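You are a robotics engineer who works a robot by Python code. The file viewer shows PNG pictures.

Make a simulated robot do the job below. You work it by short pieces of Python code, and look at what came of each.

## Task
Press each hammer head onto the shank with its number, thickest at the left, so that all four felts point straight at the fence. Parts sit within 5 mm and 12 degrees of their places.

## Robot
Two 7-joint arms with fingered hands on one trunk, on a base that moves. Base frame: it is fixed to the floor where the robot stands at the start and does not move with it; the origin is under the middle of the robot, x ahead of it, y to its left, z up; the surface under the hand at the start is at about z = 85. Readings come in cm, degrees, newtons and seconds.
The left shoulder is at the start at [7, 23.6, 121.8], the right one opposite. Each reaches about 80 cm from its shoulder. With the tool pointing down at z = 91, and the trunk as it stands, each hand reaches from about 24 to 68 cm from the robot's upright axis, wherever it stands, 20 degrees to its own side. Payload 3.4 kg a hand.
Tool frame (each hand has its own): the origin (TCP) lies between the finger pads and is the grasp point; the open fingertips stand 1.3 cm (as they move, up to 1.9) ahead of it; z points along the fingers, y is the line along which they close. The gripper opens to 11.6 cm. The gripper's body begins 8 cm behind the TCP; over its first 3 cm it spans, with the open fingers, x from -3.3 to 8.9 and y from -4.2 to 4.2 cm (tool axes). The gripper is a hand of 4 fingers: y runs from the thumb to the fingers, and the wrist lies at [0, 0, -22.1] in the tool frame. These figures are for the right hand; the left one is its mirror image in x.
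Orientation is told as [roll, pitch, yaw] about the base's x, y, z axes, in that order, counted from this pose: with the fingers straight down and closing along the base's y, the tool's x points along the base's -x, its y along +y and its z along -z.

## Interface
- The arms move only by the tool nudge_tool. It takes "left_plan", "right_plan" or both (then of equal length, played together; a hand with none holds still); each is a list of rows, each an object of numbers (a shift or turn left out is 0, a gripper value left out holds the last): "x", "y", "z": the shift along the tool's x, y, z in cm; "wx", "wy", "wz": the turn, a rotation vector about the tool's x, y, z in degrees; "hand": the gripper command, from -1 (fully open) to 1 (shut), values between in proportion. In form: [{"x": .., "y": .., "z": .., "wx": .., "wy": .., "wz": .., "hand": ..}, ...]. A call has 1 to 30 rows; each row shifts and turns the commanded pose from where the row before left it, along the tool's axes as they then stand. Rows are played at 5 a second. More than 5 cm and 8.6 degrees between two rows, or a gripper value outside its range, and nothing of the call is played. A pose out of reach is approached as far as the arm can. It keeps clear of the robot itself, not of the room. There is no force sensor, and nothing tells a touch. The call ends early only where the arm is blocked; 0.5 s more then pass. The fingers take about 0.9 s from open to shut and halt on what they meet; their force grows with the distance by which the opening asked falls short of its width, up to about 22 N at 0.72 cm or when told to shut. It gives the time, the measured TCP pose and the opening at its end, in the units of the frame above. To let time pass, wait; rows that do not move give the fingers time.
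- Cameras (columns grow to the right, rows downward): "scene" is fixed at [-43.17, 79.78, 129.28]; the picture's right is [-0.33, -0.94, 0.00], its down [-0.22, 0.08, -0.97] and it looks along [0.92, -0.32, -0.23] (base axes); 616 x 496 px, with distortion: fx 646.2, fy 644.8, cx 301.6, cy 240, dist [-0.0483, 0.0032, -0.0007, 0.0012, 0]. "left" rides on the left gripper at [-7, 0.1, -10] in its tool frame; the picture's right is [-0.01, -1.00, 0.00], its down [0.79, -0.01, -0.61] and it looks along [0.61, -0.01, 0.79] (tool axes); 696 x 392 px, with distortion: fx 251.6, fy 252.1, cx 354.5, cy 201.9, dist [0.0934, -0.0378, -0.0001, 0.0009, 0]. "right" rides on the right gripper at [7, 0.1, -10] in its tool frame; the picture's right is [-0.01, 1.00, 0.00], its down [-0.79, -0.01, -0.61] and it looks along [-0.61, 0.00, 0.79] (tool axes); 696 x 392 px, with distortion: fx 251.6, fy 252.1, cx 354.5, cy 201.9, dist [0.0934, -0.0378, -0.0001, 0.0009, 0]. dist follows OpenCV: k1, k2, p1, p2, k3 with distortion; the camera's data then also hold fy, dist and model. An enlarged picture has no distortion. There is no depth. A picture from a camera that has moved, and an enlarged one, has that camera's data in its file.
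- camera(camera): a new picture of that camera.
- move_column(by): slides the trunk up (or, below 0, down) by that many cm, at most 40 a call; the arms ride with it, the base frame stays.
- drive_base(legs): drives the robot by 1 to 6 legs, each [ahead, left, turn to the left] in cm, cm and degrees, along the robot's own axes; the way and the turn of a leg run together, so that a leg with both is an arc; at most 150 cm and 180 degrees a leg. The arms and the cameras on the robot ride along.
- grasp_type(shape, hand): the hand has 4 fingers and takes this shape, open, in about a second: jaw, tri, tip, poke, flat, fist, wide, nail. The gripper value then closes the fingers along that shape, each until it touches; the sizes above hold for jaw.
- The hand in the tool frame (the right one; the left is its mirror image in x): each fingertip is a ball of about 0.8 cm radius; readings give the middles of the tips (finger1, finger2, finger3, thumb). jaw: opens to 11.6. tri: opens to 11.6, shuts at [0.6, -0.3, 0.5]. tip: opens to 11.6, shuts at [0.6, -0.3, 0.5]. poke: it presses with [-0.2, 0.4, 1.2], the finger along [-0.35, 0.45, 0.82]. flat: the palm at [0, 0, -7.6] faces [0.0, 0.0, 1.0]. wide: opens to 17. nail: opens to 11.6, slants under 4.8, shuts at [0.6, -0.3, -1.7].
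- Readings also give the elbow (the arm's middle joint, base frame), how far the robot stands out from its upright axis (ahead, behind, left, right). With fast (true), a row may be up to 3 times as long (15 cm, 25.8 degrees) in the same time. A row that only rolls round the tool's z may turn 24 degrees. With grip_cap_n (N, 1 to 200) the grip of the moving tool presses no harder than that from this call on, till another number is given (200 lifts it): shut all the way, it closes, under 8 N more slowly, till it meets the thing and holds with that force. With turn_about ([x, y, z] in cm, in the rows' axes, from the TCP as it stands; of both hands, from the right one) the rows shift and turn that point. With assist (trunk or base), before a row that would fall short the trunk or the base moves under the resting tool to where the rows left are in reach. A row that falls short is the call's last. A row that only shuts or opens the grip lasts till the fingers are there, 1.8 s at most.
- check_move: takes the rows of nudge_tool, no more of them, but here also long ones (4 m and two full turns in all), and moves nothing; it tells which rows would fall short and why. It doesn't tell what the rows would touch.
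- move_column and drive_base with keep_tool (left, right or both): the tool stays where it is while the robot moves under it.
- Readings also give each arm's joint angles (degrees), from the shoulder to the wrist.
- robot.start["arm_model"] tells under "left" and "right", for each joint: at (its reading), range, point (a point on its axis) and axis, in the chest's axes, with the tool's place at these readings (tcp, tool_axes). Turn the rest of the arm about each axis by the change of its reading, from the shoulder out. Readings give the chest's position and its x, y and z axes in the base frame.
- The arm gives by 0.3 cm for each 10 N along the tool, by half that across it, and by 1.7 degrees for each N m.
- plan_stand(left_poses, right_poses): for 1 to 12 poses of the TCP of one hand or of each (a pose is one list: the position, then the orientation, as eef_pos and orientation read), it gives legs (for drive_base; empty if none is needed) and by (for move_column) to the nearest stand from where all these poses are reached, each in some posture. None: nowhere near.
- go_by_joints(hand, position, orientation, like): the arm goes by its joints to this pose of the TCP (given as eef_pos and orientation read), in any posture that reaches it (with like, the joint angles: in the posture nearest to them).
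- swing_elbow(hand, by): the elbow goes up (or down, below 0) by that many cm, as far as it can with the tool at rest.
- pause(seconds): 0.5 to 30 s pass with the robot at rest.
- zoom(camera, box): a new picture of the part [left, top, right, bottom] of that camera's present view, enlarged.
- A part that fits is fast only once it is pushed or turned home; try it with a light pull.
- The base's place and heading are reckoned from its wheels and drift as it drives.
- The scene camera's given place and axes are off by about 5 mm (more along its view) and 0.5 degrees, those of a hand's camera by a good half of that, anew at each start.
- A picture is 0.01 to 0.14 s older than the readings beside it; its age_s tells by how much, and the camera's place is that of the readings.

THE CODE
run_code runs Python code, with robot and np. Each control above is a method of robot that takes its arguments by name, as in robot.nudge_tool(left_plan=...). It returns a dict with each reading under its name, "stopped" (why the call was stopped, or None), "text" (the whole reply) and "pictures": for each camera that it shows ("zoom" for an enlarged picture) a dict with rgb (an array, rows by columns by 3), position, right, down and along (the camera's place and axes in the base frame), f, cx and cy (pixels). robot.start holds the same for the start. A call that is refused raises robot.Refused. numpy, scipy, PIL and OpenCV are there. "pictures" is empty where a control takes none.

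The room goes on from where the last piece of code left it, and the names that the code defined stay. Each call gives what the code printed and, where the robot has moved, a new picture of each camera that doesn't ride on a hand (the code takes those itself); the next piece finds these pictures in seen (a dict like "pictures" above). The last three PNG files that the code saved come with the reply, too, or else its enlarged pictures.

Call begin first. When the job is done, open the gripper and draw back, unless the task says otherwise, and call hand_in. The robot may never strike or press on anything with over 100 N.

Request:
begin()

```text
The code runs in /workdir/runs/start0.
clock: 0.0
left_eef_pos: [33.55, 37.86, 121.41]
left_orientation: [-0.2, 0.0, 0.1]
left_width: 11.57
left_shape: jaw
left_fingertips: [[-1.81, 6.63, 0.5], [1.91, 6.63, 0.52], [1.88, -6.61, 0.5], [-1.84, -6.63, 0.52]]
left_joint angles: [16.3, 114.4, 11.8, 112.6, -55.9, 105.4, -63.6]
left_elbow: [6.48, 48.2, 134.03]
right_eef_pos: [40.76, 6.53, 120.38]
right_orientation: [-0.1, 0.1, 0.0]
right_width: 11.59
right_shape: jaw
right_fingertips: [[1.91, 6.6, 0.52], [-1.91, 6.59, 0.47], [-1.91, -6.66, 0.47], [1.93, -6.61, 0.44]]
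right_joint angles: [116.2, 1.7, -82.9, 74.6, -66.3, 103.7, 167.4]
right_elbow: [31.68, -21.43, 134.26]
trunk travel left (down, up): [-72.5, 21.5]
robot x, y, heading: [0.19, 0.19, -0.1]
stands out: [44.9, 26.3, 55.9, 29.0]
chest position: [0.29, 0.19, 121.81]
chest axes: [[1.0, 0.0, -0.0021], [0.0, 1.0, -0.0016], [0.0021, 0.0016, 1.0]]
at 0 s; pictures: scene
```

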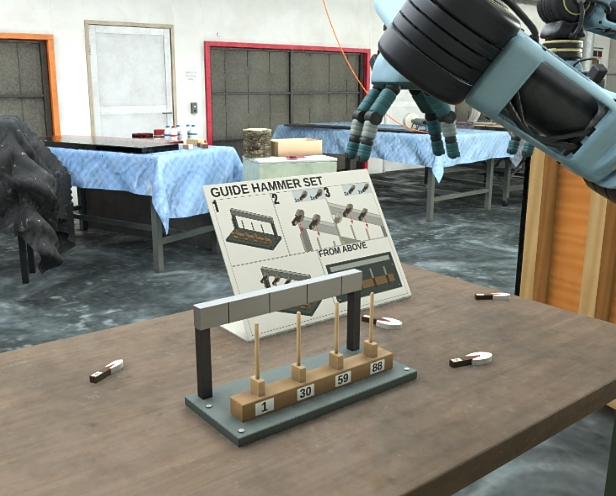

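```python
from PIL import Image
import cv2, os
def save(p,name):
    Image.fromarray(p['rgb'] if isinstance(p,dict) else p).save(name)
z=robot.zoom(camera='scene',box=[190,160,430,350])
save(z['pictures']['zoom'],'a.png')
print(z['text'])
l=robot.camera(camera='left'); save(l['pictures']['left'],'b.png')
r=robot.camera(camera='right'); save(r['pictures']['right'],'c.png')
print(l['text']); 
print({k:v for k,v in l['pictures']['left'].items() if k!='rgb'})
print(robot.start.keys())
print(robot.start['arm_model'])
```

```text
2.56 times; it has an f, cx and cy of its own
taken
{'position': array([ 40.49,  38.  , 131.39]), 'right': array([ 1.e-02, -1.e+00,  1.e-04]), 'down': array([-0.7947, -0.0079,  0.607 ]), 'along': array([-0.6069, -0.0063, -0.7947]), 'f': 251.6, 'cx': 354.5, 'cy': 201.9, 'fy': 252.1, 'dist': array([ 0.0934, -0.0378, -0.0001,  0.0009,  0.    ]), 'model': 'radial', 'age_s': 0.049}
dict_keys(['stopped', 'text', 'clock', 'left_eef_pos', 'left_orientation', 'left_width', 'left_shape', 'left_fingertips', 'left_joint angles', 'left_elbow', 'right_eef_pos', 'right_orientation', 'right_width', 'right_shape', 'right_fingertips', 'right_joint angles', 'right_elbow', 'trunk travel left (down, up)', 'robot x, y, heading', 'stands out', 'chest position', 'chest axes', 'pictures', 'arm_model'])
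{'left': {'at': [16.35, 114.42, 11.79, 112.62, -55.93, 105.41, -63.63], 'range': [[-66.0, 170.0], [-23.0, 147.0], [-147.0, 147.0], [2.0, 144.0], [-164.0, 164.0], [-115.0, 115.0], [-172.0, 172.0]], 'point': [[6.74, 16.72, 0.05], [6.74, 23.41, 0.06], [5.78, 30.87, 3.33], [6.08, 48.05, 12.25], [15.13, 46.2, 16.41], [32.93, 37.36, 21.93], [32.95, 37.37, 16.43]], 'axis': [[0.0, -1.0, -0.0016], [0.959, -0.0005, 0.2835], [0.1172, -0.9099, -0.398], [0.4486, 0.4061, -0.7962], [-0.863, 0.4286, -0.2676], [0.4439, 0.8961, 0.0035], [-0.0033, -0.0022, 1.0]], 'slides': [False, False, False, False, False, False, False], 'tcp': [33.01, 37.41, -0.21], 'tool_axes': [[-1.0, -0.0003, -0.0033], [-0.0003, 1.0, 0.0022], [0.0033, 0.0022, -1.0]]}, 'right': {'at': [116.16, 1.68, -82.87, 74.55, -66.27, 103.67, 167.43], 'range': [[-66.0, 170.0], [-23.0, 147.0], [-147.0, 147.0], [2.0, 144.0], [-164.0, 164.0], [-115.0, 115.0], [-172.0, 172.0]], 'point': [[6.74, -17.12, 0.0], [6.74, -23.81, -0.02], [14.1, -24.06, 3.62], [31.17, -21.79, 12.45], [35.72, -13.42, 15.9], [40.07, 6.14, 20.83], [40.09, 6.15, 15.33]], 'axis': [[0.0, -1.0, -0.0016], [0.4428, 0.0015, -0.8966], [0.8962, -0.03, 0.4425], [-0.4426, -0.1255, 0.8879], [0.2109, 0.9478, 0.2391], [-0.976, 0.2178, -0.0025], [0.0031, 0.0023, -1.0]], 'slides': [False, False, False, False, False, False, False], 'tcp': [40.14, 6.19, -1.31], 'tool_axes': [[-1.0, 0.0001, -0.0031], [0.0001, 1.0, 0.0023], [0.0031, 0.0023, -1.0]]}}
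at 0 s; pictures: a.png, b.png, c.png
```

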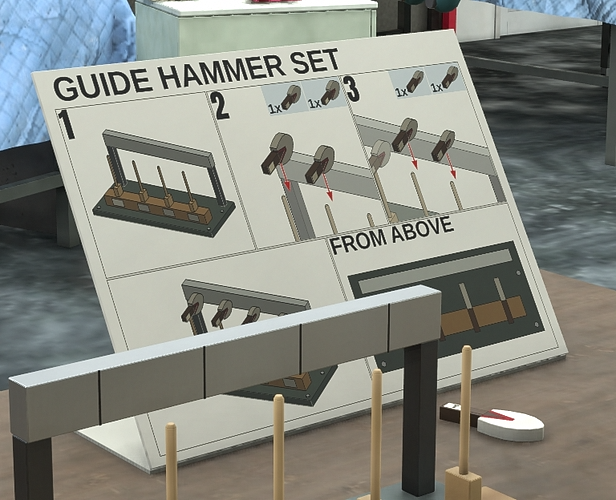

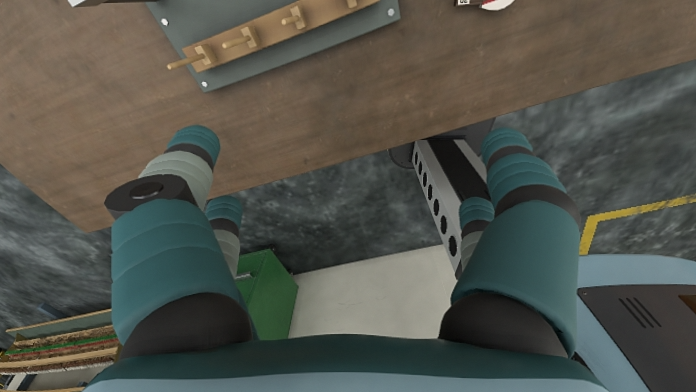

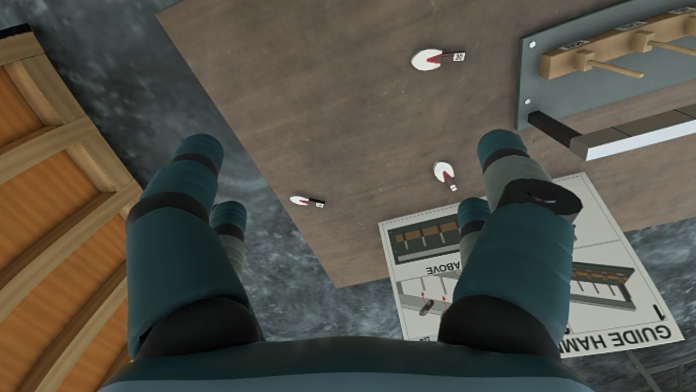

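```python
def ray(p,u,v):
    f=p['f']; fy=p.get('fy',f) or f
    K=np.array([[f,0,p['cx']],[0,fy,p['cy']],[0,0,1.]])
    d=p.get('dist',None)
    if d is not None:
        x,y=cv2.undistortPoints(np.array([[[u,v]]],float),K,np.array(d,float))[0,0]
    else: x,y=(u-p['cx'])/f,(v-p['cy'])/fy
    r=np.array(p['along'])+x*np.array(p['right'])+y*np.array(p['down'])
    return np.array(p['position'],float),r/np.linalg.norm(r)
def onz(p,u,v,z):
    o,r=ray(p,u,v); return o+r*(z-o[2])/r[2]
def proj(p,P):
    P=np.atleast_2d(np.array(P,float))-p['position']
    M=np.linalg.inv(np.array([p['right'],p['down'],p['along']]).T)
    c=P@M.T
    f=p['f']; fy=p.get('fy',f) or f
    K=np.array([[f,0,p['cx']],[0,fy,p['cy']],[0,0,1.]])
    d=p.get('dist',None); d=np.zeros(5) if d is None else np.array(d,float)
    return cv2.projectPoints(c,np.zeros(3),np.zeros(3),K,d)[0][:,0]
def tri(obs):
    A=np.zeros((3,3));b=np.zeros(3);rs=[]
    for p,u,v in obs:
        o,r=ray(p,u,v);M=np.eye(3)-np.outer(r,r);A+=M;b+=M@o;rs.append((o,M))
    X=np.linalg.solve(A,b)
    return X,[round(float(np.linalg.norm(M@(X-o))),3) for o,M in rs]
def zm(cam,box,name=None):
    p=robot.zoom(camera=cam,box=[int(b) for b in box])['pictures']['zoom']
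    if name: save(p,name)
    return p
L0=l['pictures']['left'];R0=r['pictures']['right'];S0=robot.start['pictures']['scene']
z1=zm('scene',[270,175,390,270],'a.png')
z2=zm('scene',[175,255,425,455],'b.png')
z3=zm('right',[370,170,660,370],'c.png')
for n,(u,v) in dict(a=(106,372),b=(381,323),c=(490,297),d=(470,361)).items(): print(n,onz(S0,u,v,85.5))
for (u,v) in [(437,59),(446,176),(307,202)]: print(onz(R0,u,v,85.5))
```

```text
a [56.17098742 77.65564708 85.5       ]
b [61.74864336 26.59060671 85.5       ]
c [68.10315317 -2.62668195 85.5       ]
d [40.69854952 20.68452165 85.5       ]
[40.59254214 19.16916714 85.5       ]
[61.41880264 25.18787213 85.5       ]
[67.92691961 -4.28625739 85.5       ]
at 0 s; pictures: a.png, b.png, c.png
```

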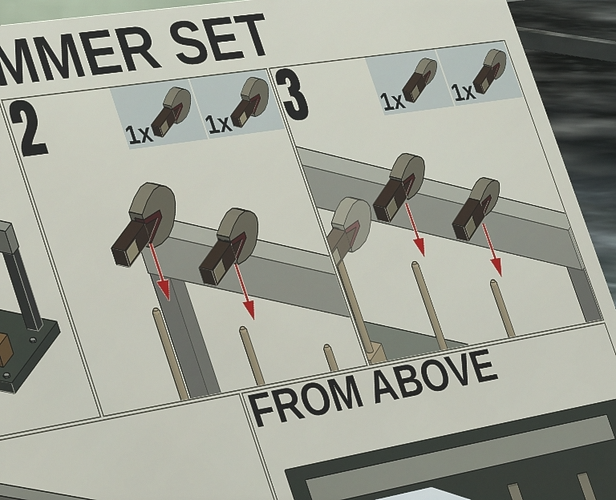

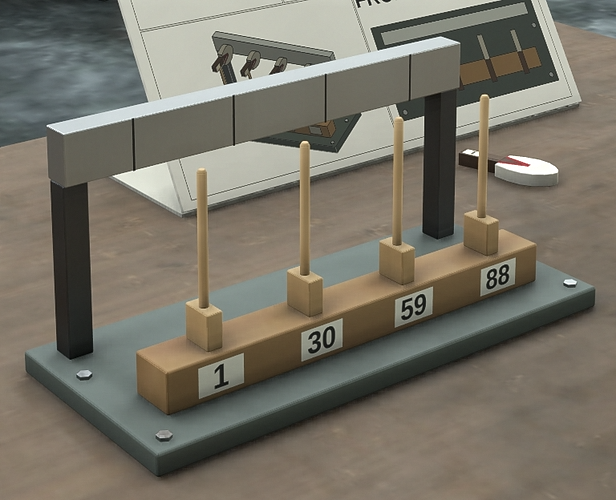

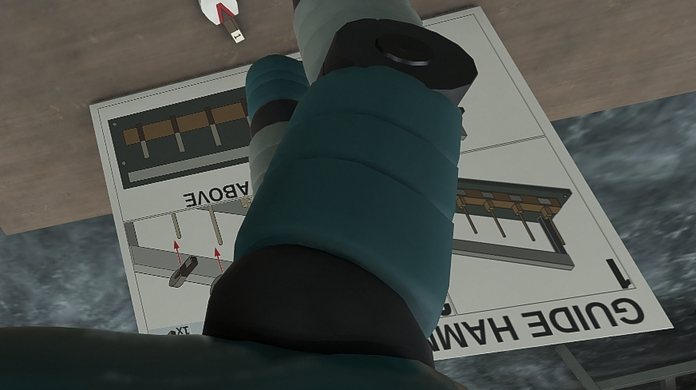

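```python
def mosaic(ps,cols=2):
    ims=[p['rgb'] if isinstance(p,dict) else p for p in ps]
    h=max(i.shape[0] for i in ims);w=max(i.shape[1] for i in ims)
    rows=(len(ims)+cols-1)//cols
    M=np.zeros((rows*h,cols*w,3),np.uint8)
    for k,i in enumerate(ims):
        M[(k//cols)*h:(k//cols)*h+i.shape[0],(k%cols)*w:(k%cols)*w+i.shape[1]]=i
    return M
def zc(cam,u,v,w):
    W,H=(616,496) if cam=='scene' else (696,392)
    h=w*H/W
    u=min(max(u,w/2),W-w/2);v=min(max(v,h/2),H-h/2)
    return zm(cam,[round(u-w/2),round(v-h/2),round(u+w/2),round(v+h/2)])
zs=[zc('scene',u,v,70) for u,v in [(106,372),(381,323),(490,297),(470,361)]]
save(mosaic(zs),'a.png')
zr=[zc('right',u,v,90) for u,v in [(437,59),(446,176),(307,202)]]+[zc('left',485,5,90)]
save(mosaic(zr),'b.png')
```

```text
at 0 s; pictures: a.png, b.png
```

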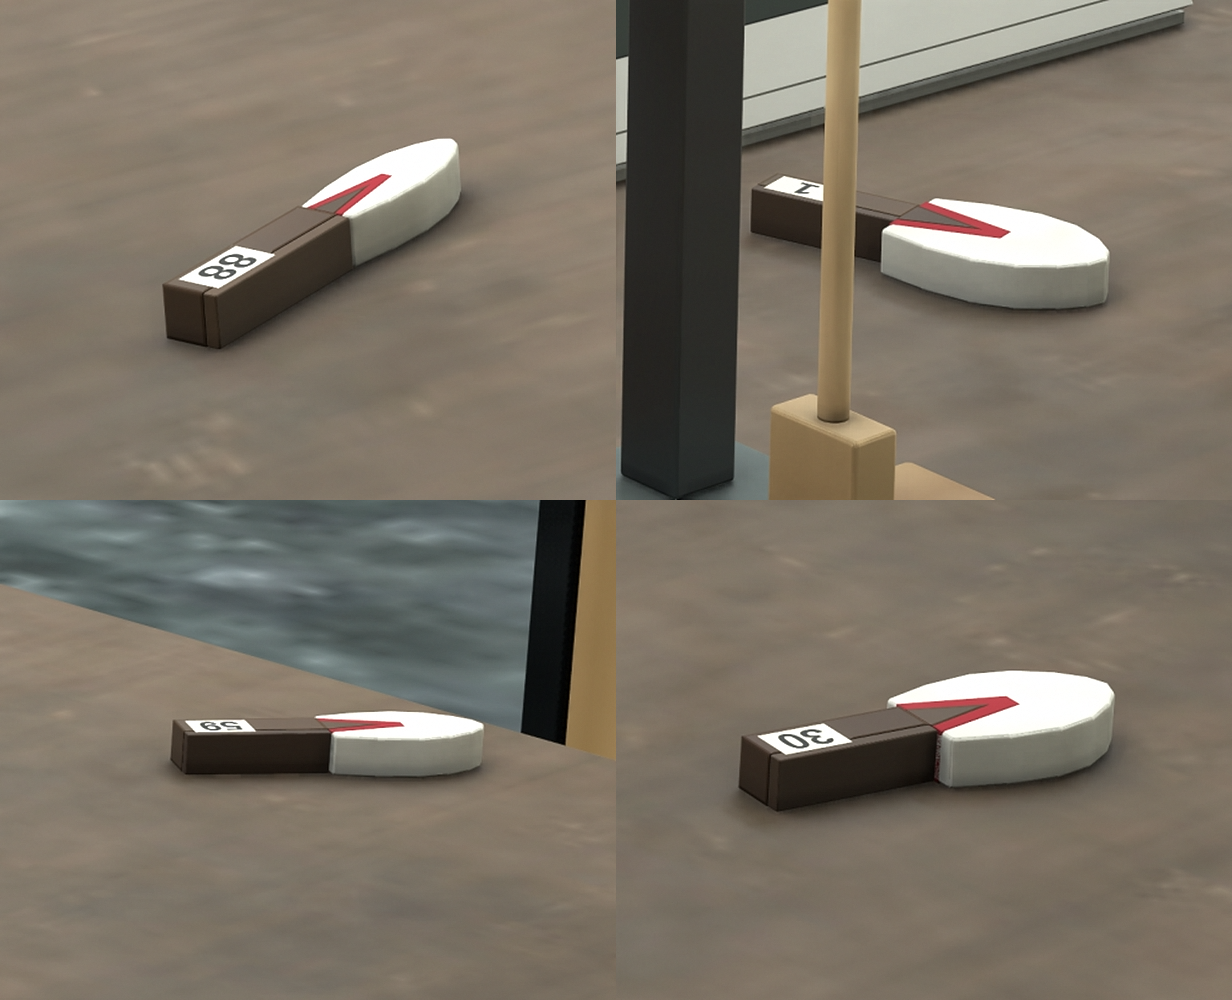

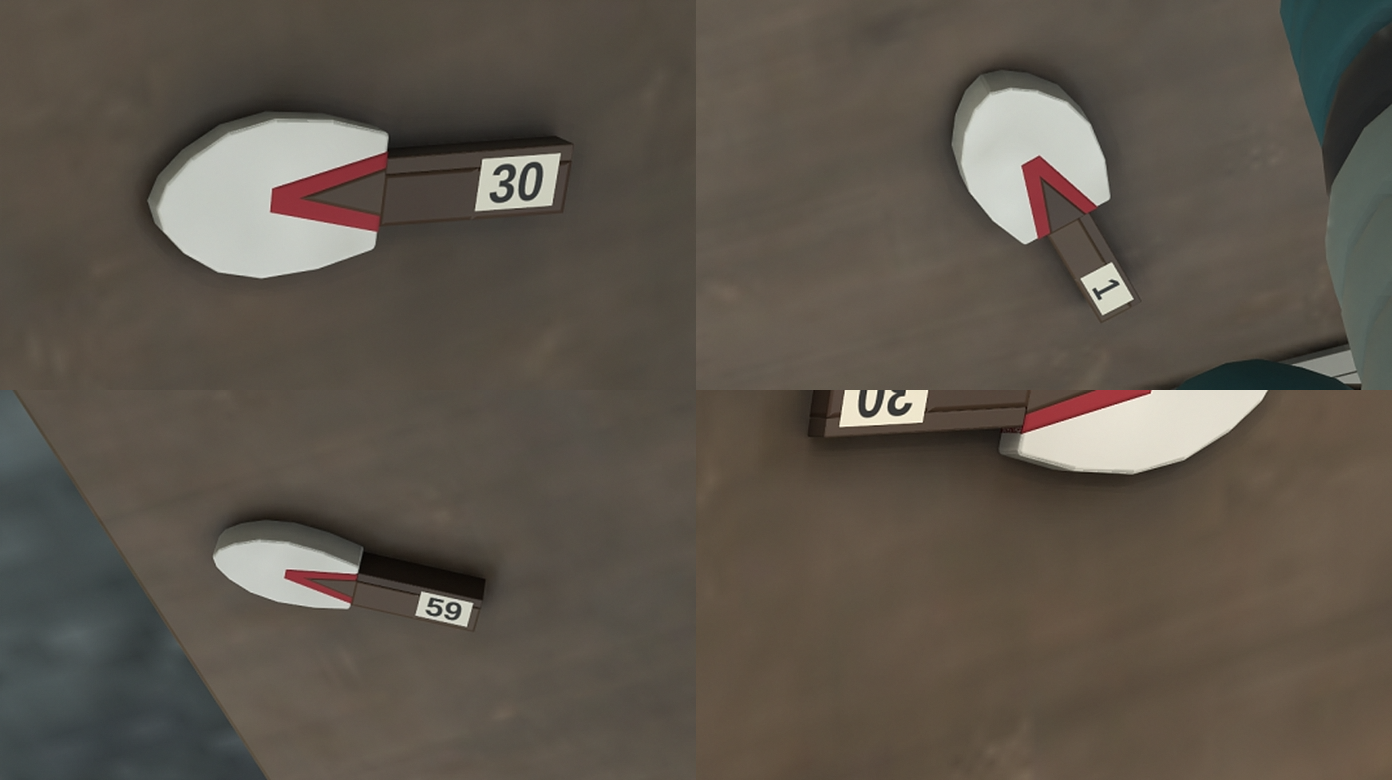

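```python
zl=zm('left',[140,0,410,152],'a.png')
zr_=zm('right',[490,0,696,170],'b.png')
zs_=zm('scene',[235,265,395,394],'c.png')
print(zl['rgb'].shape,zr_['rgb'].shape,zs_['rgb'].shape)
```

```text
(390, 696, 3) (390, 696, 3) (500, 616, 3)
at 0 s; pictures: a.png, b.png, c.png
```

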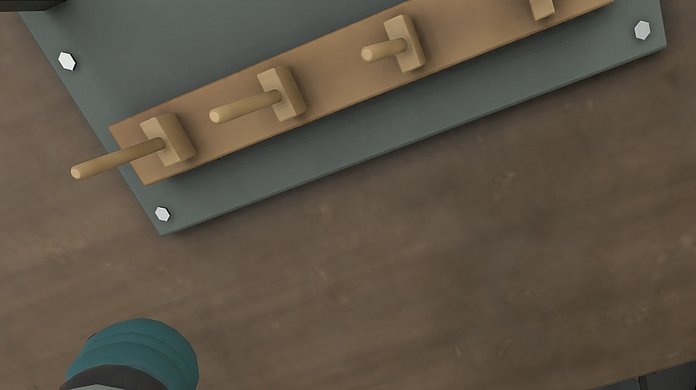

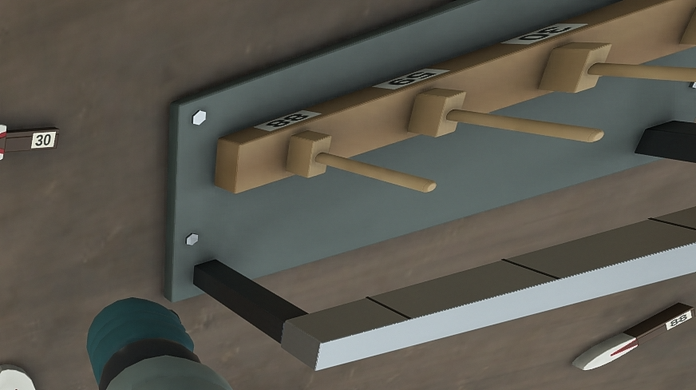

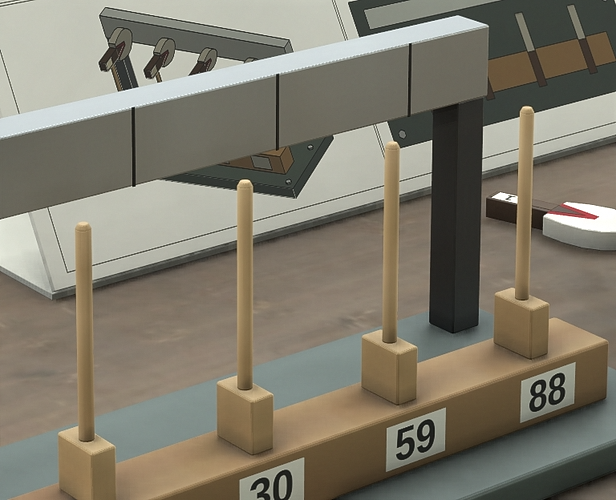

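```python
np.set_printoptions(precision=2,suppress=True)
print('1',tri([(zl,76,173),(zs_,83,223)]))
print('30',tri([(zl,215,116),(zs_,245,181)]))
print('59',tri([(zl,367,54),(zs_,392,143),(zr_,602,135)]))
print('59',tri([(zl,367,54),(zr_,602,135)]))
print('88',tri([(zs_,527,107),(zr_,435,186)]))
print('fence top front right',tri([(zs_,489,26),(zr_,321,342)]))
print('fence bot front right',tri([(zs_,487,98),(zr_,284,321)]))
print('bolt',tri([(zl,642,29),(zr_,199,117),(z2,570,283)]))
print('bolt',tri([(zl,162,213),(z2,164,434)]))
print('88 head',tri([(zr_,680,317),(zs[0],227,267)]))
print('30 head',tri([(zr[0],517,182),(zs[3],805-616,738-500)]))
```

```text
1 (array([34.44, 58.57, 99.16]), [0.115, 0.115])
30 (array([36.65, 51.9 , 99.16]), [0.116, 0.116])
59 (array([38.73, 45.18, 98.87]), [0.073, 0.409, 0.465])
59 (array([38.64, 45.41, 98.14]), [0.104, 0.104])
88 (array([40.92, 38.46, 98.93]), [0.427, 0.427])
fence top front right (array([49.11, 36.39, 99.81]), [0.419, 0.419])
fence bot front right (array([49.22, 36.36, 96.59]), [0.399, 0.399])
bolt (array([39.39, 32.77, 86.18]), [0.127, 0.545, 0.473])
bolt (array([29.84, 62.1 , 86.57]), [0.094, 0.094])
88 head (array([54.18, 78.86, 85.63]), [0.627, 0.627])
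30 head (array([40.73, 22.73, 85.77]), [0.487, 0.487])
at 0 s; pictures: none, as the robot has not moved
```

```python
from scipy.spatial.transform import Rotation as Rot
RZ0=np.diag([-1.,1,-1])
def o2R(o): return Rot.from_euler('xyz',o,degrees=True).as_matrix()@RZ0
def R2o(R): return Rot.from_matrix(R@RZ0).as_euler('xyz',degrees=True)
ST=dict(robot.start)
def upd(r):
    for k,v in r.items():
        if k not in('pictures','text'): ST[k]=v
    if r.get('stopped'): print('STOPPED:',r['stopped'])
    return r
def pose(h): return np.array(ST[h+'_eef_pos'],float),o2R(ST[h+'_orientation'])
def mkrows(p0,R0,p1,R1,step=3.0,astep=7.5,n=None):
    rv=Rot.from_matrix(R0.T@R1).as_rotvec()
    if n is None: n=max(1,int(np.ceil(np.linalg.norm(p1-p0)/step)),int(np.ceil(np.degrees(np.linalg.norm(rv))/astep)))
    rows=[];R=R0.copy();dR=Rot.from_rotvec(rv/n).as_matrix();w=np.degrees(rv/n)
    for i in range(n):
        d=R.T@((p1-p0)/n)
        rows.append(dict(x=float(d[0]),y=float(d[1]),z=float(d[2]),wx=float(w[0]),wy=float(w[1]),wz=float(w[2])))
        R=R@dR
    return rows
def play(h,rows,**kw):
    r=None
    for i in range(0,len(rows),30):
        r=upd(robot.nudge_tool(**{h+'_plan':rows[i:i+30]},**kw))
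        if r.get('stopped'): break
    return r
def show(h):
    print(h,'pos',ST[h+'_eef_pos'],'ori',ST[h+'_orientation'],'w',ST[h+'_width'],'q',ST[h+'_joint angles'],'elb',ST[h+'_elbow'])
def goto(h,p=None,R=None,step=3.0,astep=7.5,quiet=False,**kw):
    p0,R0=pose(h)
    p1=p0 if p is None else np.array(p,float)
    R1=R0 if R is None else (o2R(R) if np.shape(R)==(3,) else np.array(R))
    r=play(h,mkrows(p0,R0,p1,R1,step,astep),**kw)
    if not quiet: show(h)
    return r
def chk(h,*poses):
    p0,R0=pose(h);rows=[]
    for p,R in poses:
        p1=np.array(p,float);R1=o2R(R) if np.shape(R)==(3,) else np.array(R)
        rows+=mkrows(p0,R0,p1,R1,15,30);p0,R0=p1,R1
    r=robot.check_move(**{h+'_plan':rows});print(len(rows),r['text']);return r
def cam(h,name=None):
    p=robot.camera(camera=h)['pictures'][h]
    if h!='scene': p['tool']=pose(h);p['hand']=h
    if name: save(p,name)
    return p
for u,v in [(90,232),(230,190),(420,139),(690,50)]: print(onz(L0,u,v,84.7))
for u,v in [(156,14),(333,287),(600,235)]: print(onz(R0,u,v,84.7))
for u,v in [(250,341),(411,295),(222,327)]: print('card',onz(S0,u,v,84.7))
for u,v in [(378,222),(583,172)]: print('card',onz(R0,u,v,84.9))
print(tri([(R0,660,345),(S0,203,186)]),tri([(z3,673,327),(z['pictures']['zoom'],32,71)]))
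```

```text
[ -4.98 101.74  84.7 ]
[ 7.86 65.22 84.7 ]
[20.3  25.07 84.7 ]
[ 35.05 -14.26  84.7 ]
[ 35.21 -21.35  84.7 ]
[100.97  -0.44  84.7 ]
[78.92 64.9  84.7 ]
card [63.22 52.11 84.7 ]
card [77.29 11.53 84.7 ]
card [71.83 55.35 84.7 ]
card [74.57 11.97 84.9 ]
card [61.27 51.83 84.9 ]
(array([ 79.26,  56.49, 110.47]), [0.562, 0.562]) (array([ 75.75,  57.32, 111.26]), [0.426, 0.426])
at 0 s; pictures: none, as the robot has not moved
```

```python
print(onz(L0,400,155,5))
r=upd(robot.drive_base(legs=[[-3,14,18]]))
print(r['text'])
L1=cam('left','a.png');R1=cam('right','b.png')
```

```text
[-23.37  12.29   5.  ]
clock: 2.3
left_eef_pos: [14.65, 59.56, 121.35]
left_orientation: [-0.1, 0.1, 18.5]
left_width: 11.57
left_shape: jaw
left_fingertips: [[-1.81, 6.63, 0.5], [1.91, 6.63, 0.52], [1.88, -6.61, 0.5], [-1.84, -6.63, 0.52]]
left_joint angles: [16.3, 114.4, 11.8, 112.5, -55.9, 105.5, -63.7]
left_elbow: [-14.31, 60.84, 133.97]
right_eef_pos: [31.18, 32.2, 120.4]
right_orientation: [-0.1, 0.0, 18.5]
right_width: 11.59
right_shape: jaw
right_fingertips: [[1.91, 6.6, 0.52], [-1.91, 6.59, 0.47], [-1.91, -6.66, 0.47], [1.93, -6.61, 0.44]]
right_joint angles: [116.2, 1.6, -82.9, 74.4, -66.2, 103.7, 167.4]
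right_elbow: [31.43, 2.71, 134.35]
trunk travel left (down, up): [-72.5, 21.5]
robot x, y, heading: [-5.13, 12.96, 18.4]
stands out: [44.9, 26.3, 55.8, 29.0]
chest position: [-4.94, 13.49, 121.79]
chest axes: [[0.9482, 0.3177, -0.0023], [-0.3177, 0.9482, -0.0012], [0.0018, 0.0019, 1.0]]
at 2 s; pictures: scene, a.png, b.png
```

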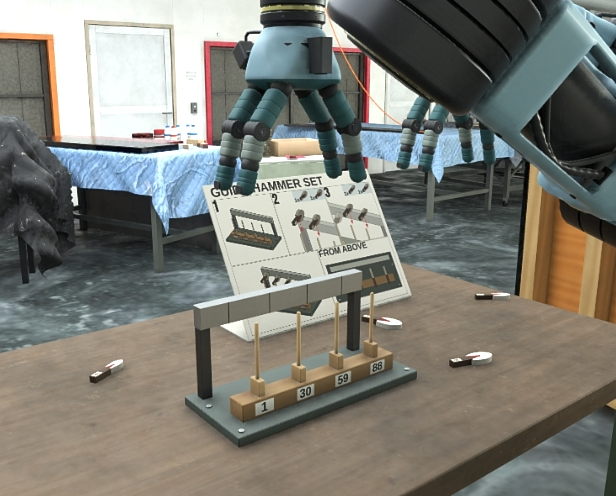

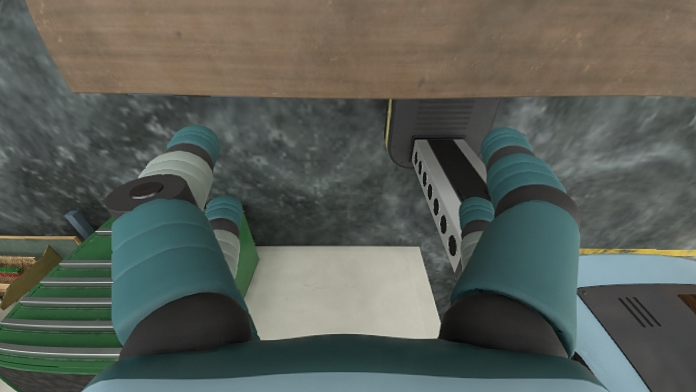

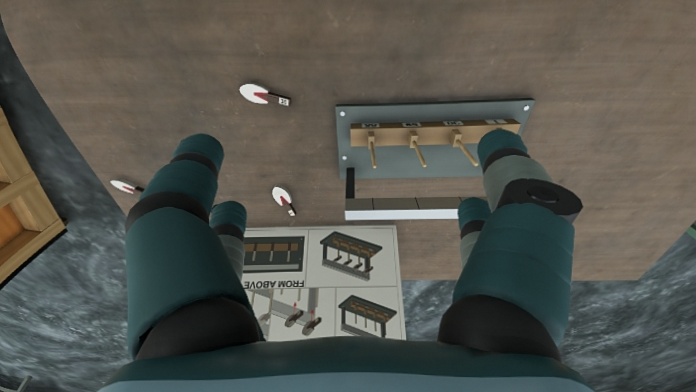

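```python
zA=zm('right',[235,220,415,345]); save(zA['rgb'][::-1,::-1].copy(),'a.png')
zB=zm('right',[325,90,545,225],'b.png')
zC=zm('scene',[200,0,400,200],'c.png')
```

```text
at 2 s; pictures: a.png, b.png, c.png
```

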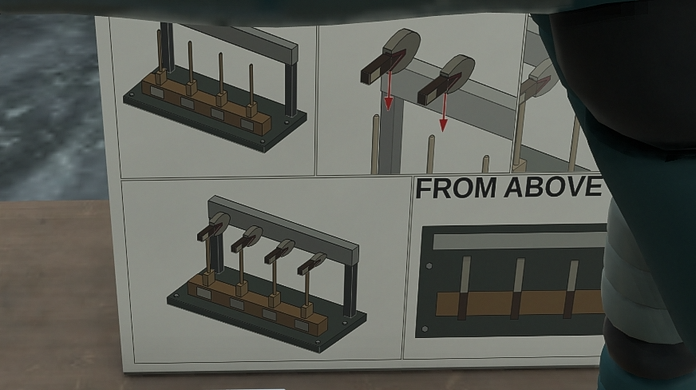

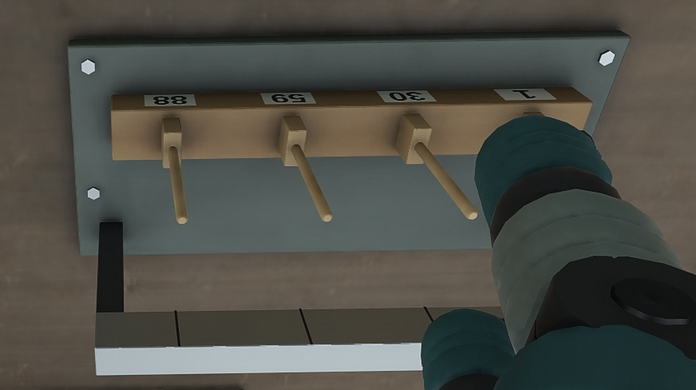

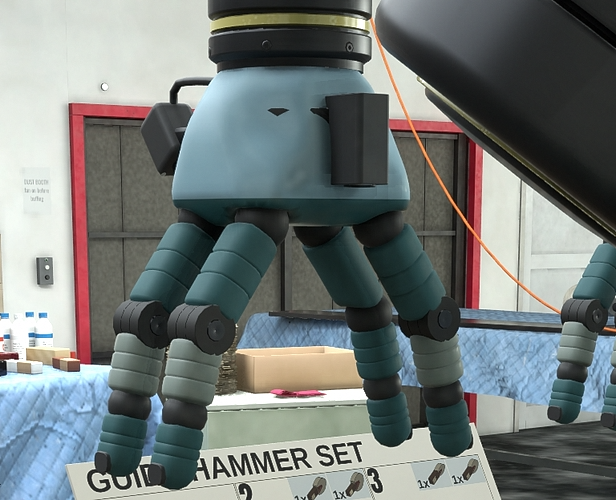

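```python
def grip(h,v,**kw):
    r=upd(robot.nudge_tool(**{h+'_plan':[dict(hand=float(v))]},**kw));return r
def shape(h,s): return upd(robot.grasp_type(shape=s,hand=h))
ims=[];ims2=[]
for s in ['jaw','tip','nail']:
    if s!='jaw': shape('left',s)
    for v in [0.5,0.8]:
        grip('left',v)
        print(s,v,ST['left_width'],ST['left_fingertips'])
    ims.append(zm('scene',[190,40,390,210]));ims2.append(cam('left'))
    grip('left',-1)
    print(s,ST['left_width'],ST['left_fingertips'])
save(mosaic(ims,3),'a.png');save(mosaic(ims2,2),'b.png')
```

```text
jaw 0.5 2.79 [[-1.88, 2.22, 0.43], [1.92, 2.3, 0.52], [1.92, -2.3, 0.47], [-1.87, -2.33, 0.54]]
jaw 0.8 1.16 [[-1.92, 1.28, 0.47], [1.84, 1.49, 0.56], [1.97, -1.4, 0.57], [-1.89, -1.42, 0.42]]
jaw 11.52 [[-1.88, 6.45, 0.46], [2.05, 6.56, 0.47], [1.95, -6.5, 0.42], [-1.95, -6.51, 0.5]]
tip 0.5 2.69 [[-1.85, 2.01, 0.39], [1.96, 2.0, 0.38], [1.93, -2.02, 0.38], [-1.9, -2.1, 0.47]]
tip 0.8 1.22 [[-1.89, 1.21, 0.38], [1.9, 1.22, 0.38], [1.87, -1.18, 0.45], [-1.89, -1.36, 0.44]]
tip 11.58 [[-1.93, 6.56, 0.47], [1.87, 6.59, 0.49], [1.97, -6.62, 0.54], [-1.88, -6.67, 0.44]]
nail 0.5 2.9 [[-1.83, 2.31, -1.77], [1.88, 2.31, -1.75], [1.89, -2.14, -1.81], [-1.84, -2.18, -1.8]]
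nail 0.8 1.23 [[-1.9, 1.43, -1.78], [1.91, 1.46, -1.78], [1.95, -1.24, -1.73], [-1.87, -1.44, -1.75]]
nail 11.58 [[-1.89, 6.53, 0.46], [1.83, 6.59, 0.55], [1.92, -6.63, 0.48], [-1.9, -6.63, 0.53]]
at 19 s; pictures: scene, a.png, b.png
```

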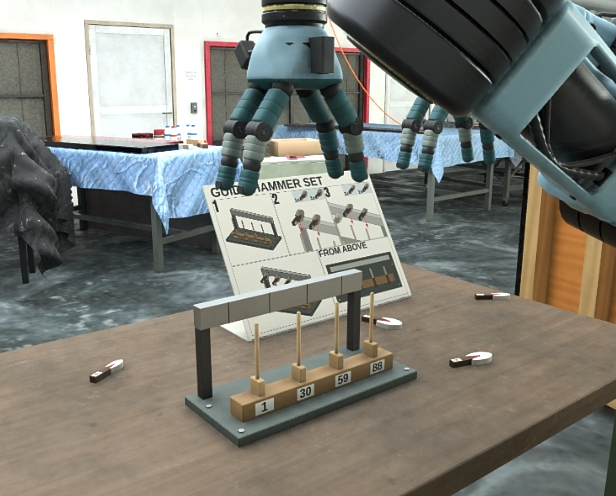

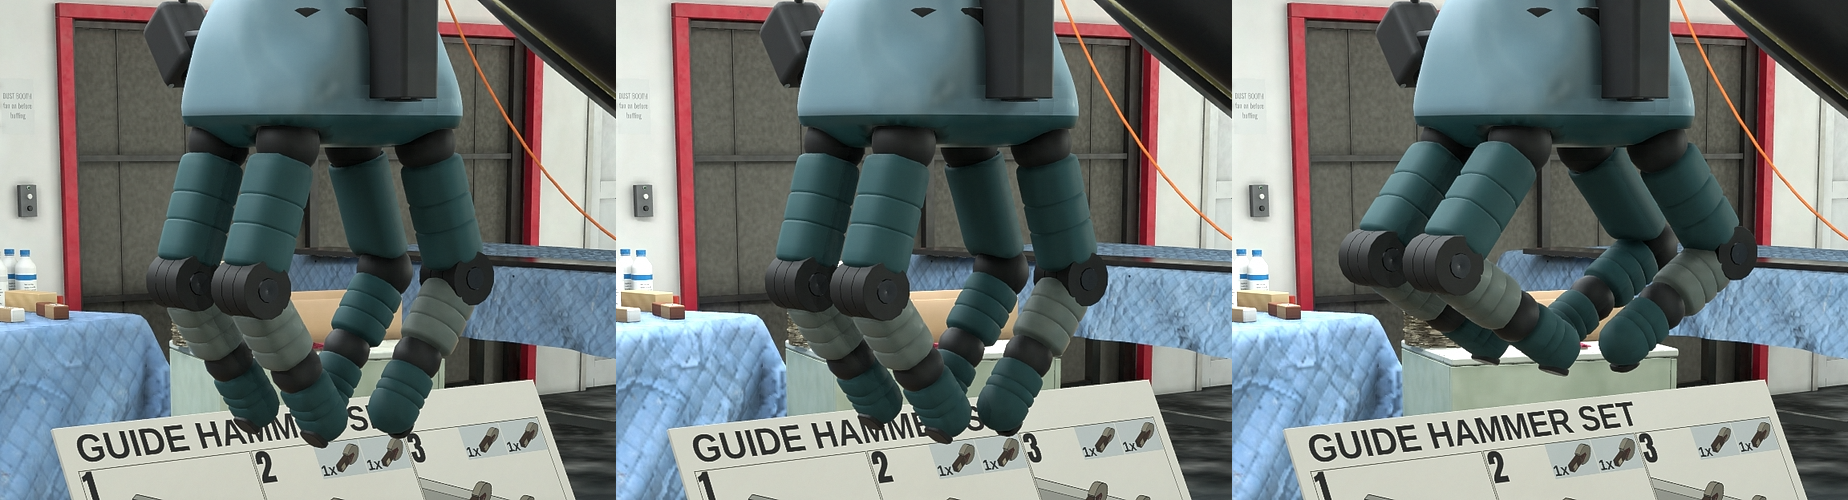

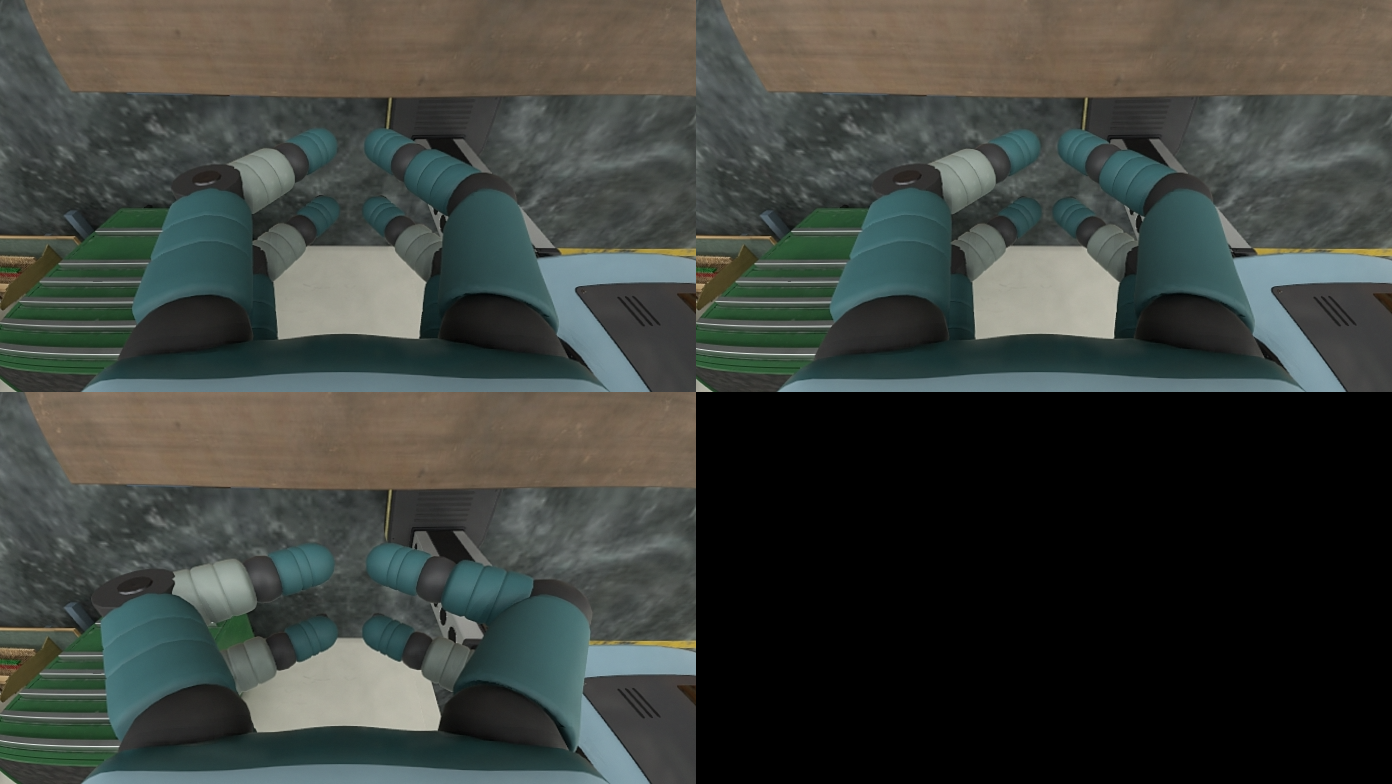

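```python
shape('left','jaw')
r=upd(robot.drive_base(legs=[[8,2,0]]))
print(r['text'])
AM=robot.start['arm_model']
def chest():
    return np.array(ST['chest position'],float),np.array(ST['chest axes'],float).T
def fk(h,q,full=False):
    m=AM[h];R=np.eye(3);t=np.zeros(3);pts=[]
    for i in range(7):
        a=np.array(m['axis'][i]);a=a/np.linalg.norm(a);p=np.array(m['point'][i])
        pts.append(R@p+t)
        Ri=Rot.from_rotvec(a*np.radians(q[i]-m['at'][i])).as_matrix()
        t=R@(p-Ri@p)+t;R=R@Ri
    c,C=chest()
    P=c+C@(R@np.array(m['tcp'])+t);RR=C@R@np.array(m['tool_axes']).T
    if full: return P,RR,[c+C@p for p in pts]
    return P,RR
for h in('left','right'):
    P,RR=fk(h,ST[h+'_joint angles']);print(P,R2o(RR),ST[h+'_eef_pos'],ST[h+'_orientation'])
from scipy.optimize import least_squares
def ik(h,P,R,q0=None,w=0.002):
    m=AM[h];lo=np.array(m['range'])[:,0]+4;hi=np.array(m['range'])[:,1]-4
    q0=np.clip(np.array(ST[h+'_joint angles'] if q0 is None else q0,float),lo+.1,hi-.1)
    def f(q):
        p,r=fk(h,q)
        return np.r_[p-P,20*Rot.from_matrix(R.T@r).as_rotvec(),w*(q-q0)]
    s=least_squares(f,q0,bounds=(lo,hi))
    return s.x,np.linalg.norm(s.fun[:6])
L2=cam('left','a.png');R2=cam('right','b.png')
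```

```text
clock: 21.0
left_eef_pos: [21.7, 64.03, 121.3]
left_orientation: [0.0, 0.2, 18.6]
left_width: 11.6
left_shape: jaw
left_fingertips: [[-1.89, 6.53, 0.46], [1.83, 6.59, 0.55], [1.86, -6.65, 0.56], [-1.9, -6.63, 0.53]]
left_joint angles: [16.4, 114.5, 11.9, 112.8, -55.7, 105.5, -63.4]
left_elbow: [-7.51, 65.37, 134.26]
right_eef_pos: [38.48, 36.91, 120.24]
right_orientation: [-0.2, 0.3, 18.6]
right_width: 11.59
right_shape: jaw
right_fingertips: [[1.91, 6.6, 0.52], [-1.91, 6.59, 0.47], [-1.91, -6.66, 0.47], [1.93, -6.61, 0.44]]
right_joint angles: [116.1, 1.6, -82.9, 74.3, -66.2, 103.8, 167.3]
right_elbow: [38.6, 6.97, 134.27]
trunk travel left (down, up): [-72.5, 21.5]
robot x, y, heading: [1.8, 17.52, 18.6]
stands out: [45.3, 26.3, 56.0, 28.9]
chest position: [2.07, 17.98, 121.84]
chest axes: [[0.9478, 0.3187, -0.0045], [-0.3187, 0.9479, -0.0021], [0.0036, 0.0034, 1.0]]
[ 21.37  63.81 121.44] [ 0.02  0.17 18.61] [21.7, 64.03, 121.3] [0.0, 0.2, 18.6]
[ 38.17  36.63 120.32] [-0.05  0.27 18.56] [38.48, 36.91, 120.24] [-0.2, 0.3, 18.6]
at 21 s; pictures: scene, a.png, b.png
```

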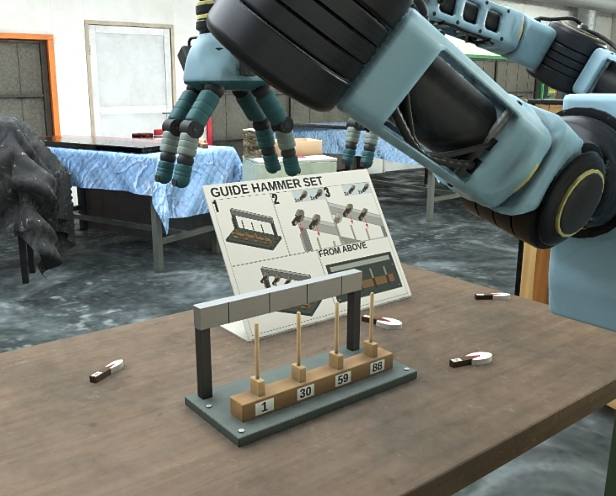

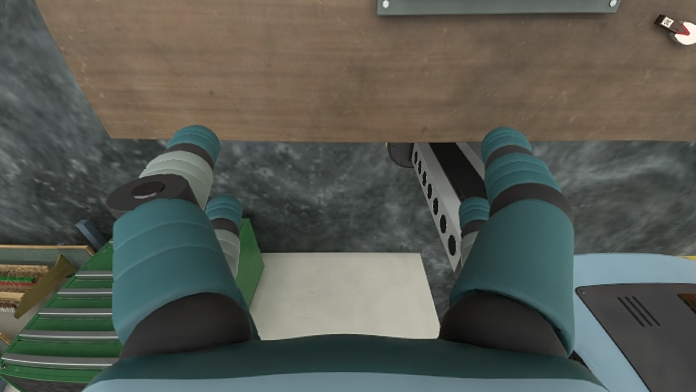

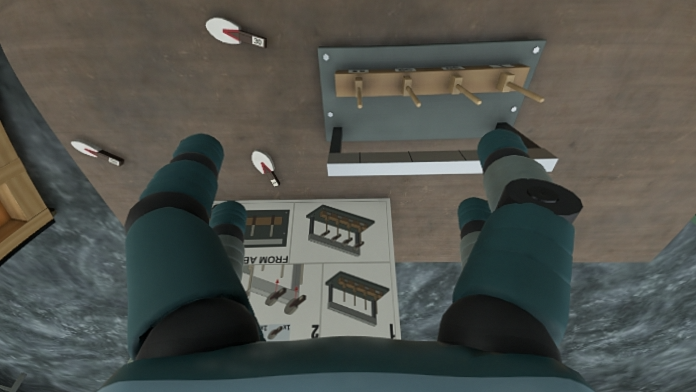

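```python
JY=18.4
RJ=Rot.from_euler('z',JY,degrees=True).as_matrix()
def J(a,b,z): return RJ@np.array([a,b,z],float)
def toJ(p): return np.array(p,float)@RJ
def JR(roll=0,pitch=0,yaw=0): return RJ@o2R([roll,pitch,yaw])
VR=[R2]
poses=[(J(46,22,110),JR(0,15,20)),(J(44,8,106),JR(0,0,50)),(J(50,0,106),JR(0,20,10)),(J(52,-14,106),JR(-15,10,0)),(J(42,-8,112),JR(10,-5,30))]
q=None
for P,R in poses:
    q,e=ik('right',P,R,q);print(q,e)
chk('right',*poses)
```

```text
[102.62   0.23 -87.57  74.75 -65.86 103.87 147.7 ] 0.0003233776401778361
[ 98.58  37.52 -86.45 120.03 -79.82  94.11 123.27] 0.0011884666460805866
[ 97.66  37.79 -91.22  92.32 -69.29 107.07 137.42] 0.0005625927780561964
[102.25  54.34 -96.13  99.84 -86.19 110.04 133.42] 0.00035537454165389273
[108.1   78.27 -84.53 127.8  -65.08  97.2  113.38] 0.0008049557148477796
8 every row is in reach
right fingertips at the last pose, as now bent (base frame): [[35.8, 8.3, 112.5], [38.3, 11.1, 112.8], [48.2, 2.6, 110.5], [45.7, -0.2, 110.2]]
at 21 s; pictures: scene
```

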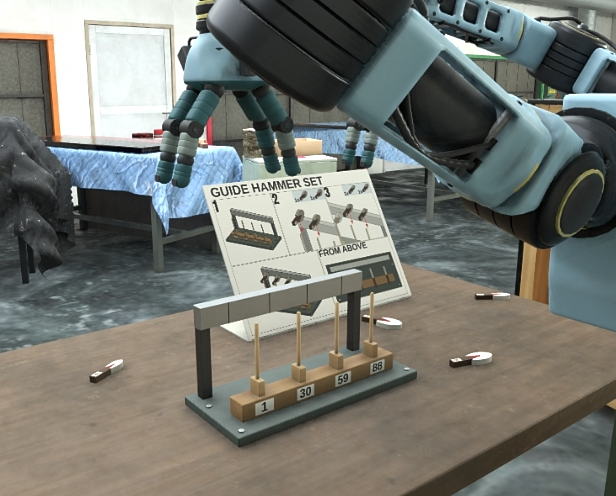

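```python
for P,R in poses:
    goto('right',P,R); upd(robot.pause(seconds=0.5)); VR.append(cam('right'))
    print('  err',pose('right')[0]-P,ST['chest position'])
save(mosaic(VR),'a.png')
```

```text
right pos [36.43, 35.24, 110.1] ori [-0.1, 14.8, 38.4] w 11.59 q [109.7, 0.7, -95.7, 76.5, -57.5, 97.9, 145.5] elb [39.69, 7.81, 130.84]
  err [-0.2  -0.18  0.08] [1.91, 17.84, 121.89]
right pos [39.17, 21.43, 106.05] ori [0.0, 0.0, 68.3] w 11.59 q [108.7, 37.5, -96.6, 120.3, -74.7, 86.8, 121.6] elb [41.7, -9.04, 128.95]
  err [-0.06 -0.05  0.06] [1.93, 17.66, 121.99]
right pos [47.47, 15.78, 105.92] ori [0.0, 20.1, 28.6] w 11.59 q [107.0, 36.8, -103.8, 92.4, -62.7, 100.5, 134.5] elb [41.8, -8.55, 128.47]
  err [ 0.02  0.01 -0.07] [2.1, 17.58, 122.13]
right pos [53.67, 2.99, 106.01] ori [-14.5, 10.1, 18.6] w 11.59 q [114.6, 53.1, -111.6, 100.6, -79.8, 103.1, 132.7] elb [39.06, -16.13, 128.79]
  err [-0.08 -0.17  0.  ] [2.02, 17.71, 121.83]
right pos [42.4, 5.81, 111.89] ori [9.5, -4.9, 48.1] w 11.59 q [120.4, 77.5, -97.8, 128.0, -64.1, 94.8, 113.4] elb [31.41, -24.88, 125.81]
  err [0.   0.1  0.03] [1.88, 17.62, 121.89]
at 33 s; pictures: scene, a.png
```

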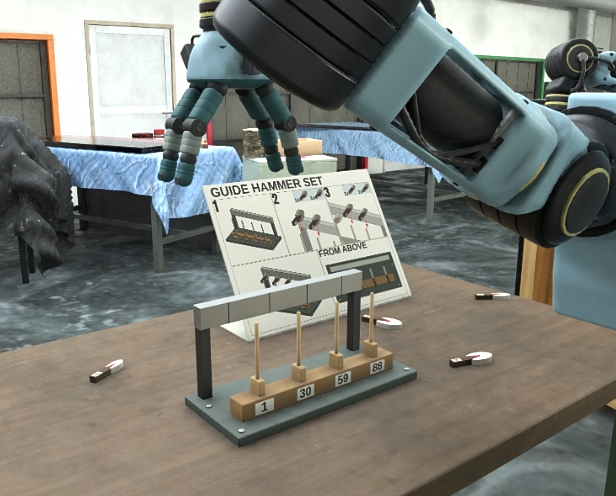

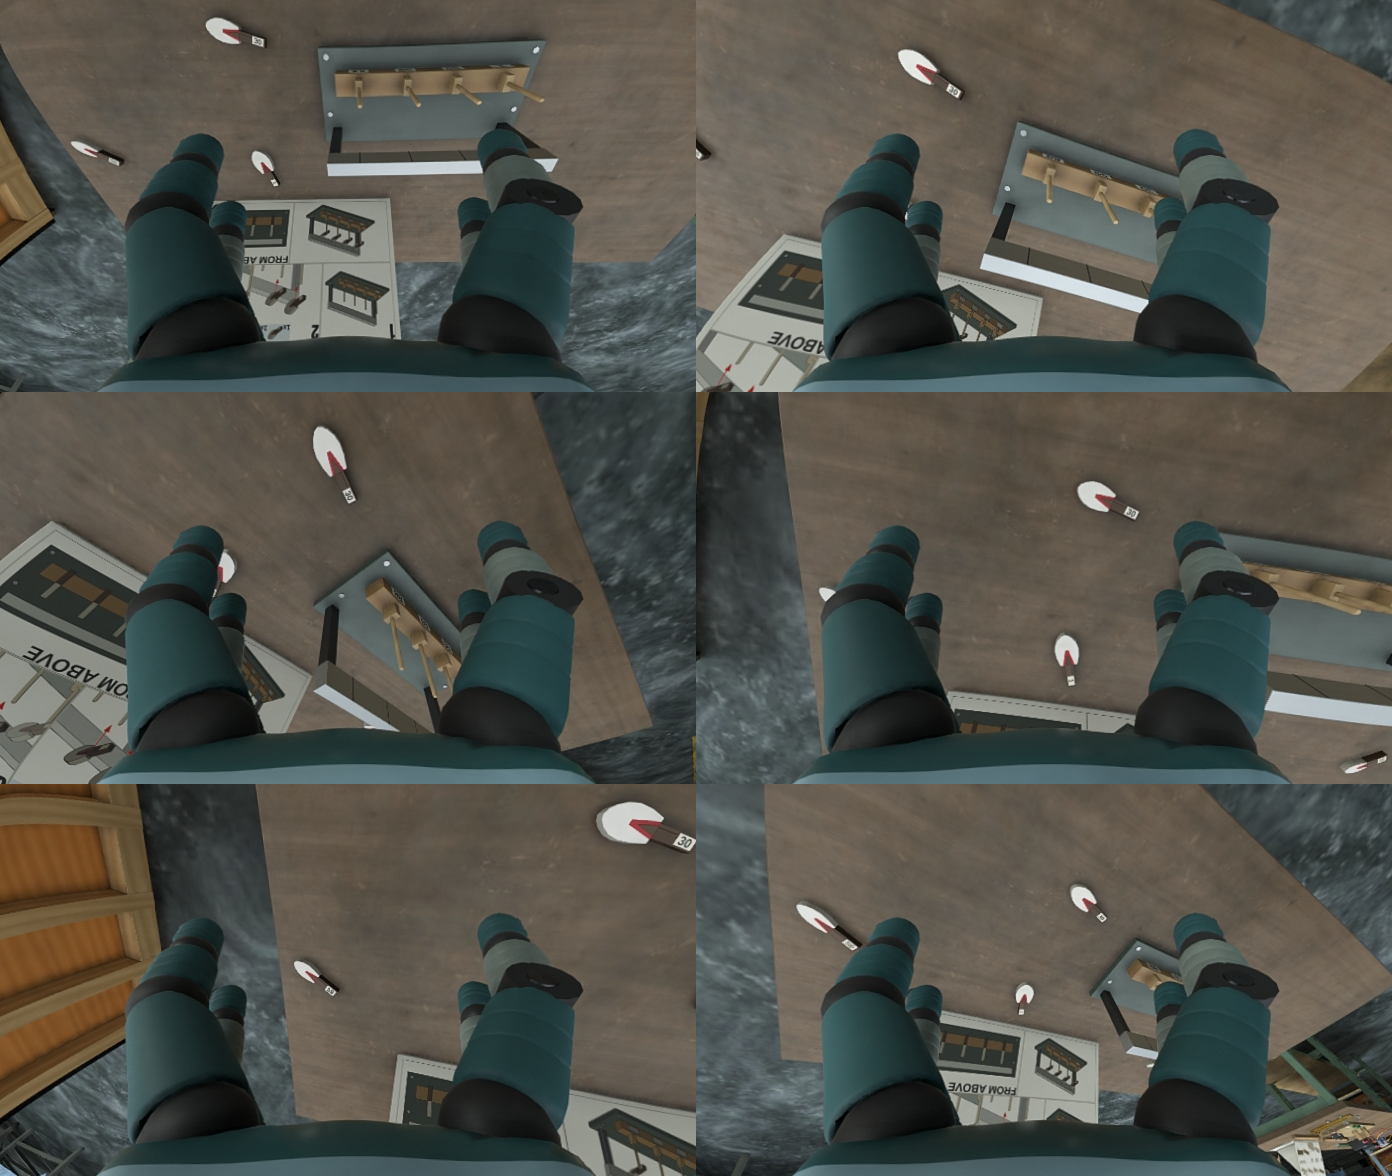

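```python
goto('right',J(42,-24,114),JR(0,0,30)); VR.append(cam('right'))
VL=[L2]
posesL=[(J(56,45,115),JR(0,0,-10)),(J(58,28,112),JR(0,0,0)),(J(57,10,106),JR(0,0,0))]
q=None
for P,R in posesL:
    q,e=ik('left',P,R,q);print(q,e)
c=chk('left',*posesL)
```

```text
right pos [47.6, -9.66, 113.72] ori [0.6, -0.2, 48.7] w 11.59 q [119.5, 91.1, -92.4, 116.5, -77.0, 114.0, 88.3] elb [26.53, -27.97, 122.91]
[-30.69 141.46  31.27  89.67 -46.91  81.12 -76.17] 0.0012009599507511626
[-62.   143.    74.74  93.27 -68.28  85.29 -36.69] 2.7036198851105526
[-62.   143.    69.42 111.67 -72.9   54.49 -20.32] 12.944991298663556
6 left hand would fall short: row 4, 5, 6 (row 4: joint 1, 2 at its end (1 is at the shoulder); short by 2.3 cm and 1.0 degrees; another posture of the arm reaches the last pose; with assist the robot looks for a place from which the rows are in reach)
left fingertips at the last pose, as now bent (base frame): [[50.5, 34.6, 105.4], [46.9, 33.4, 105.4], [51.1, 20.8, 105.4], [54.7, 22.0, 105.4]]
at 35 s; pictures: scene
```

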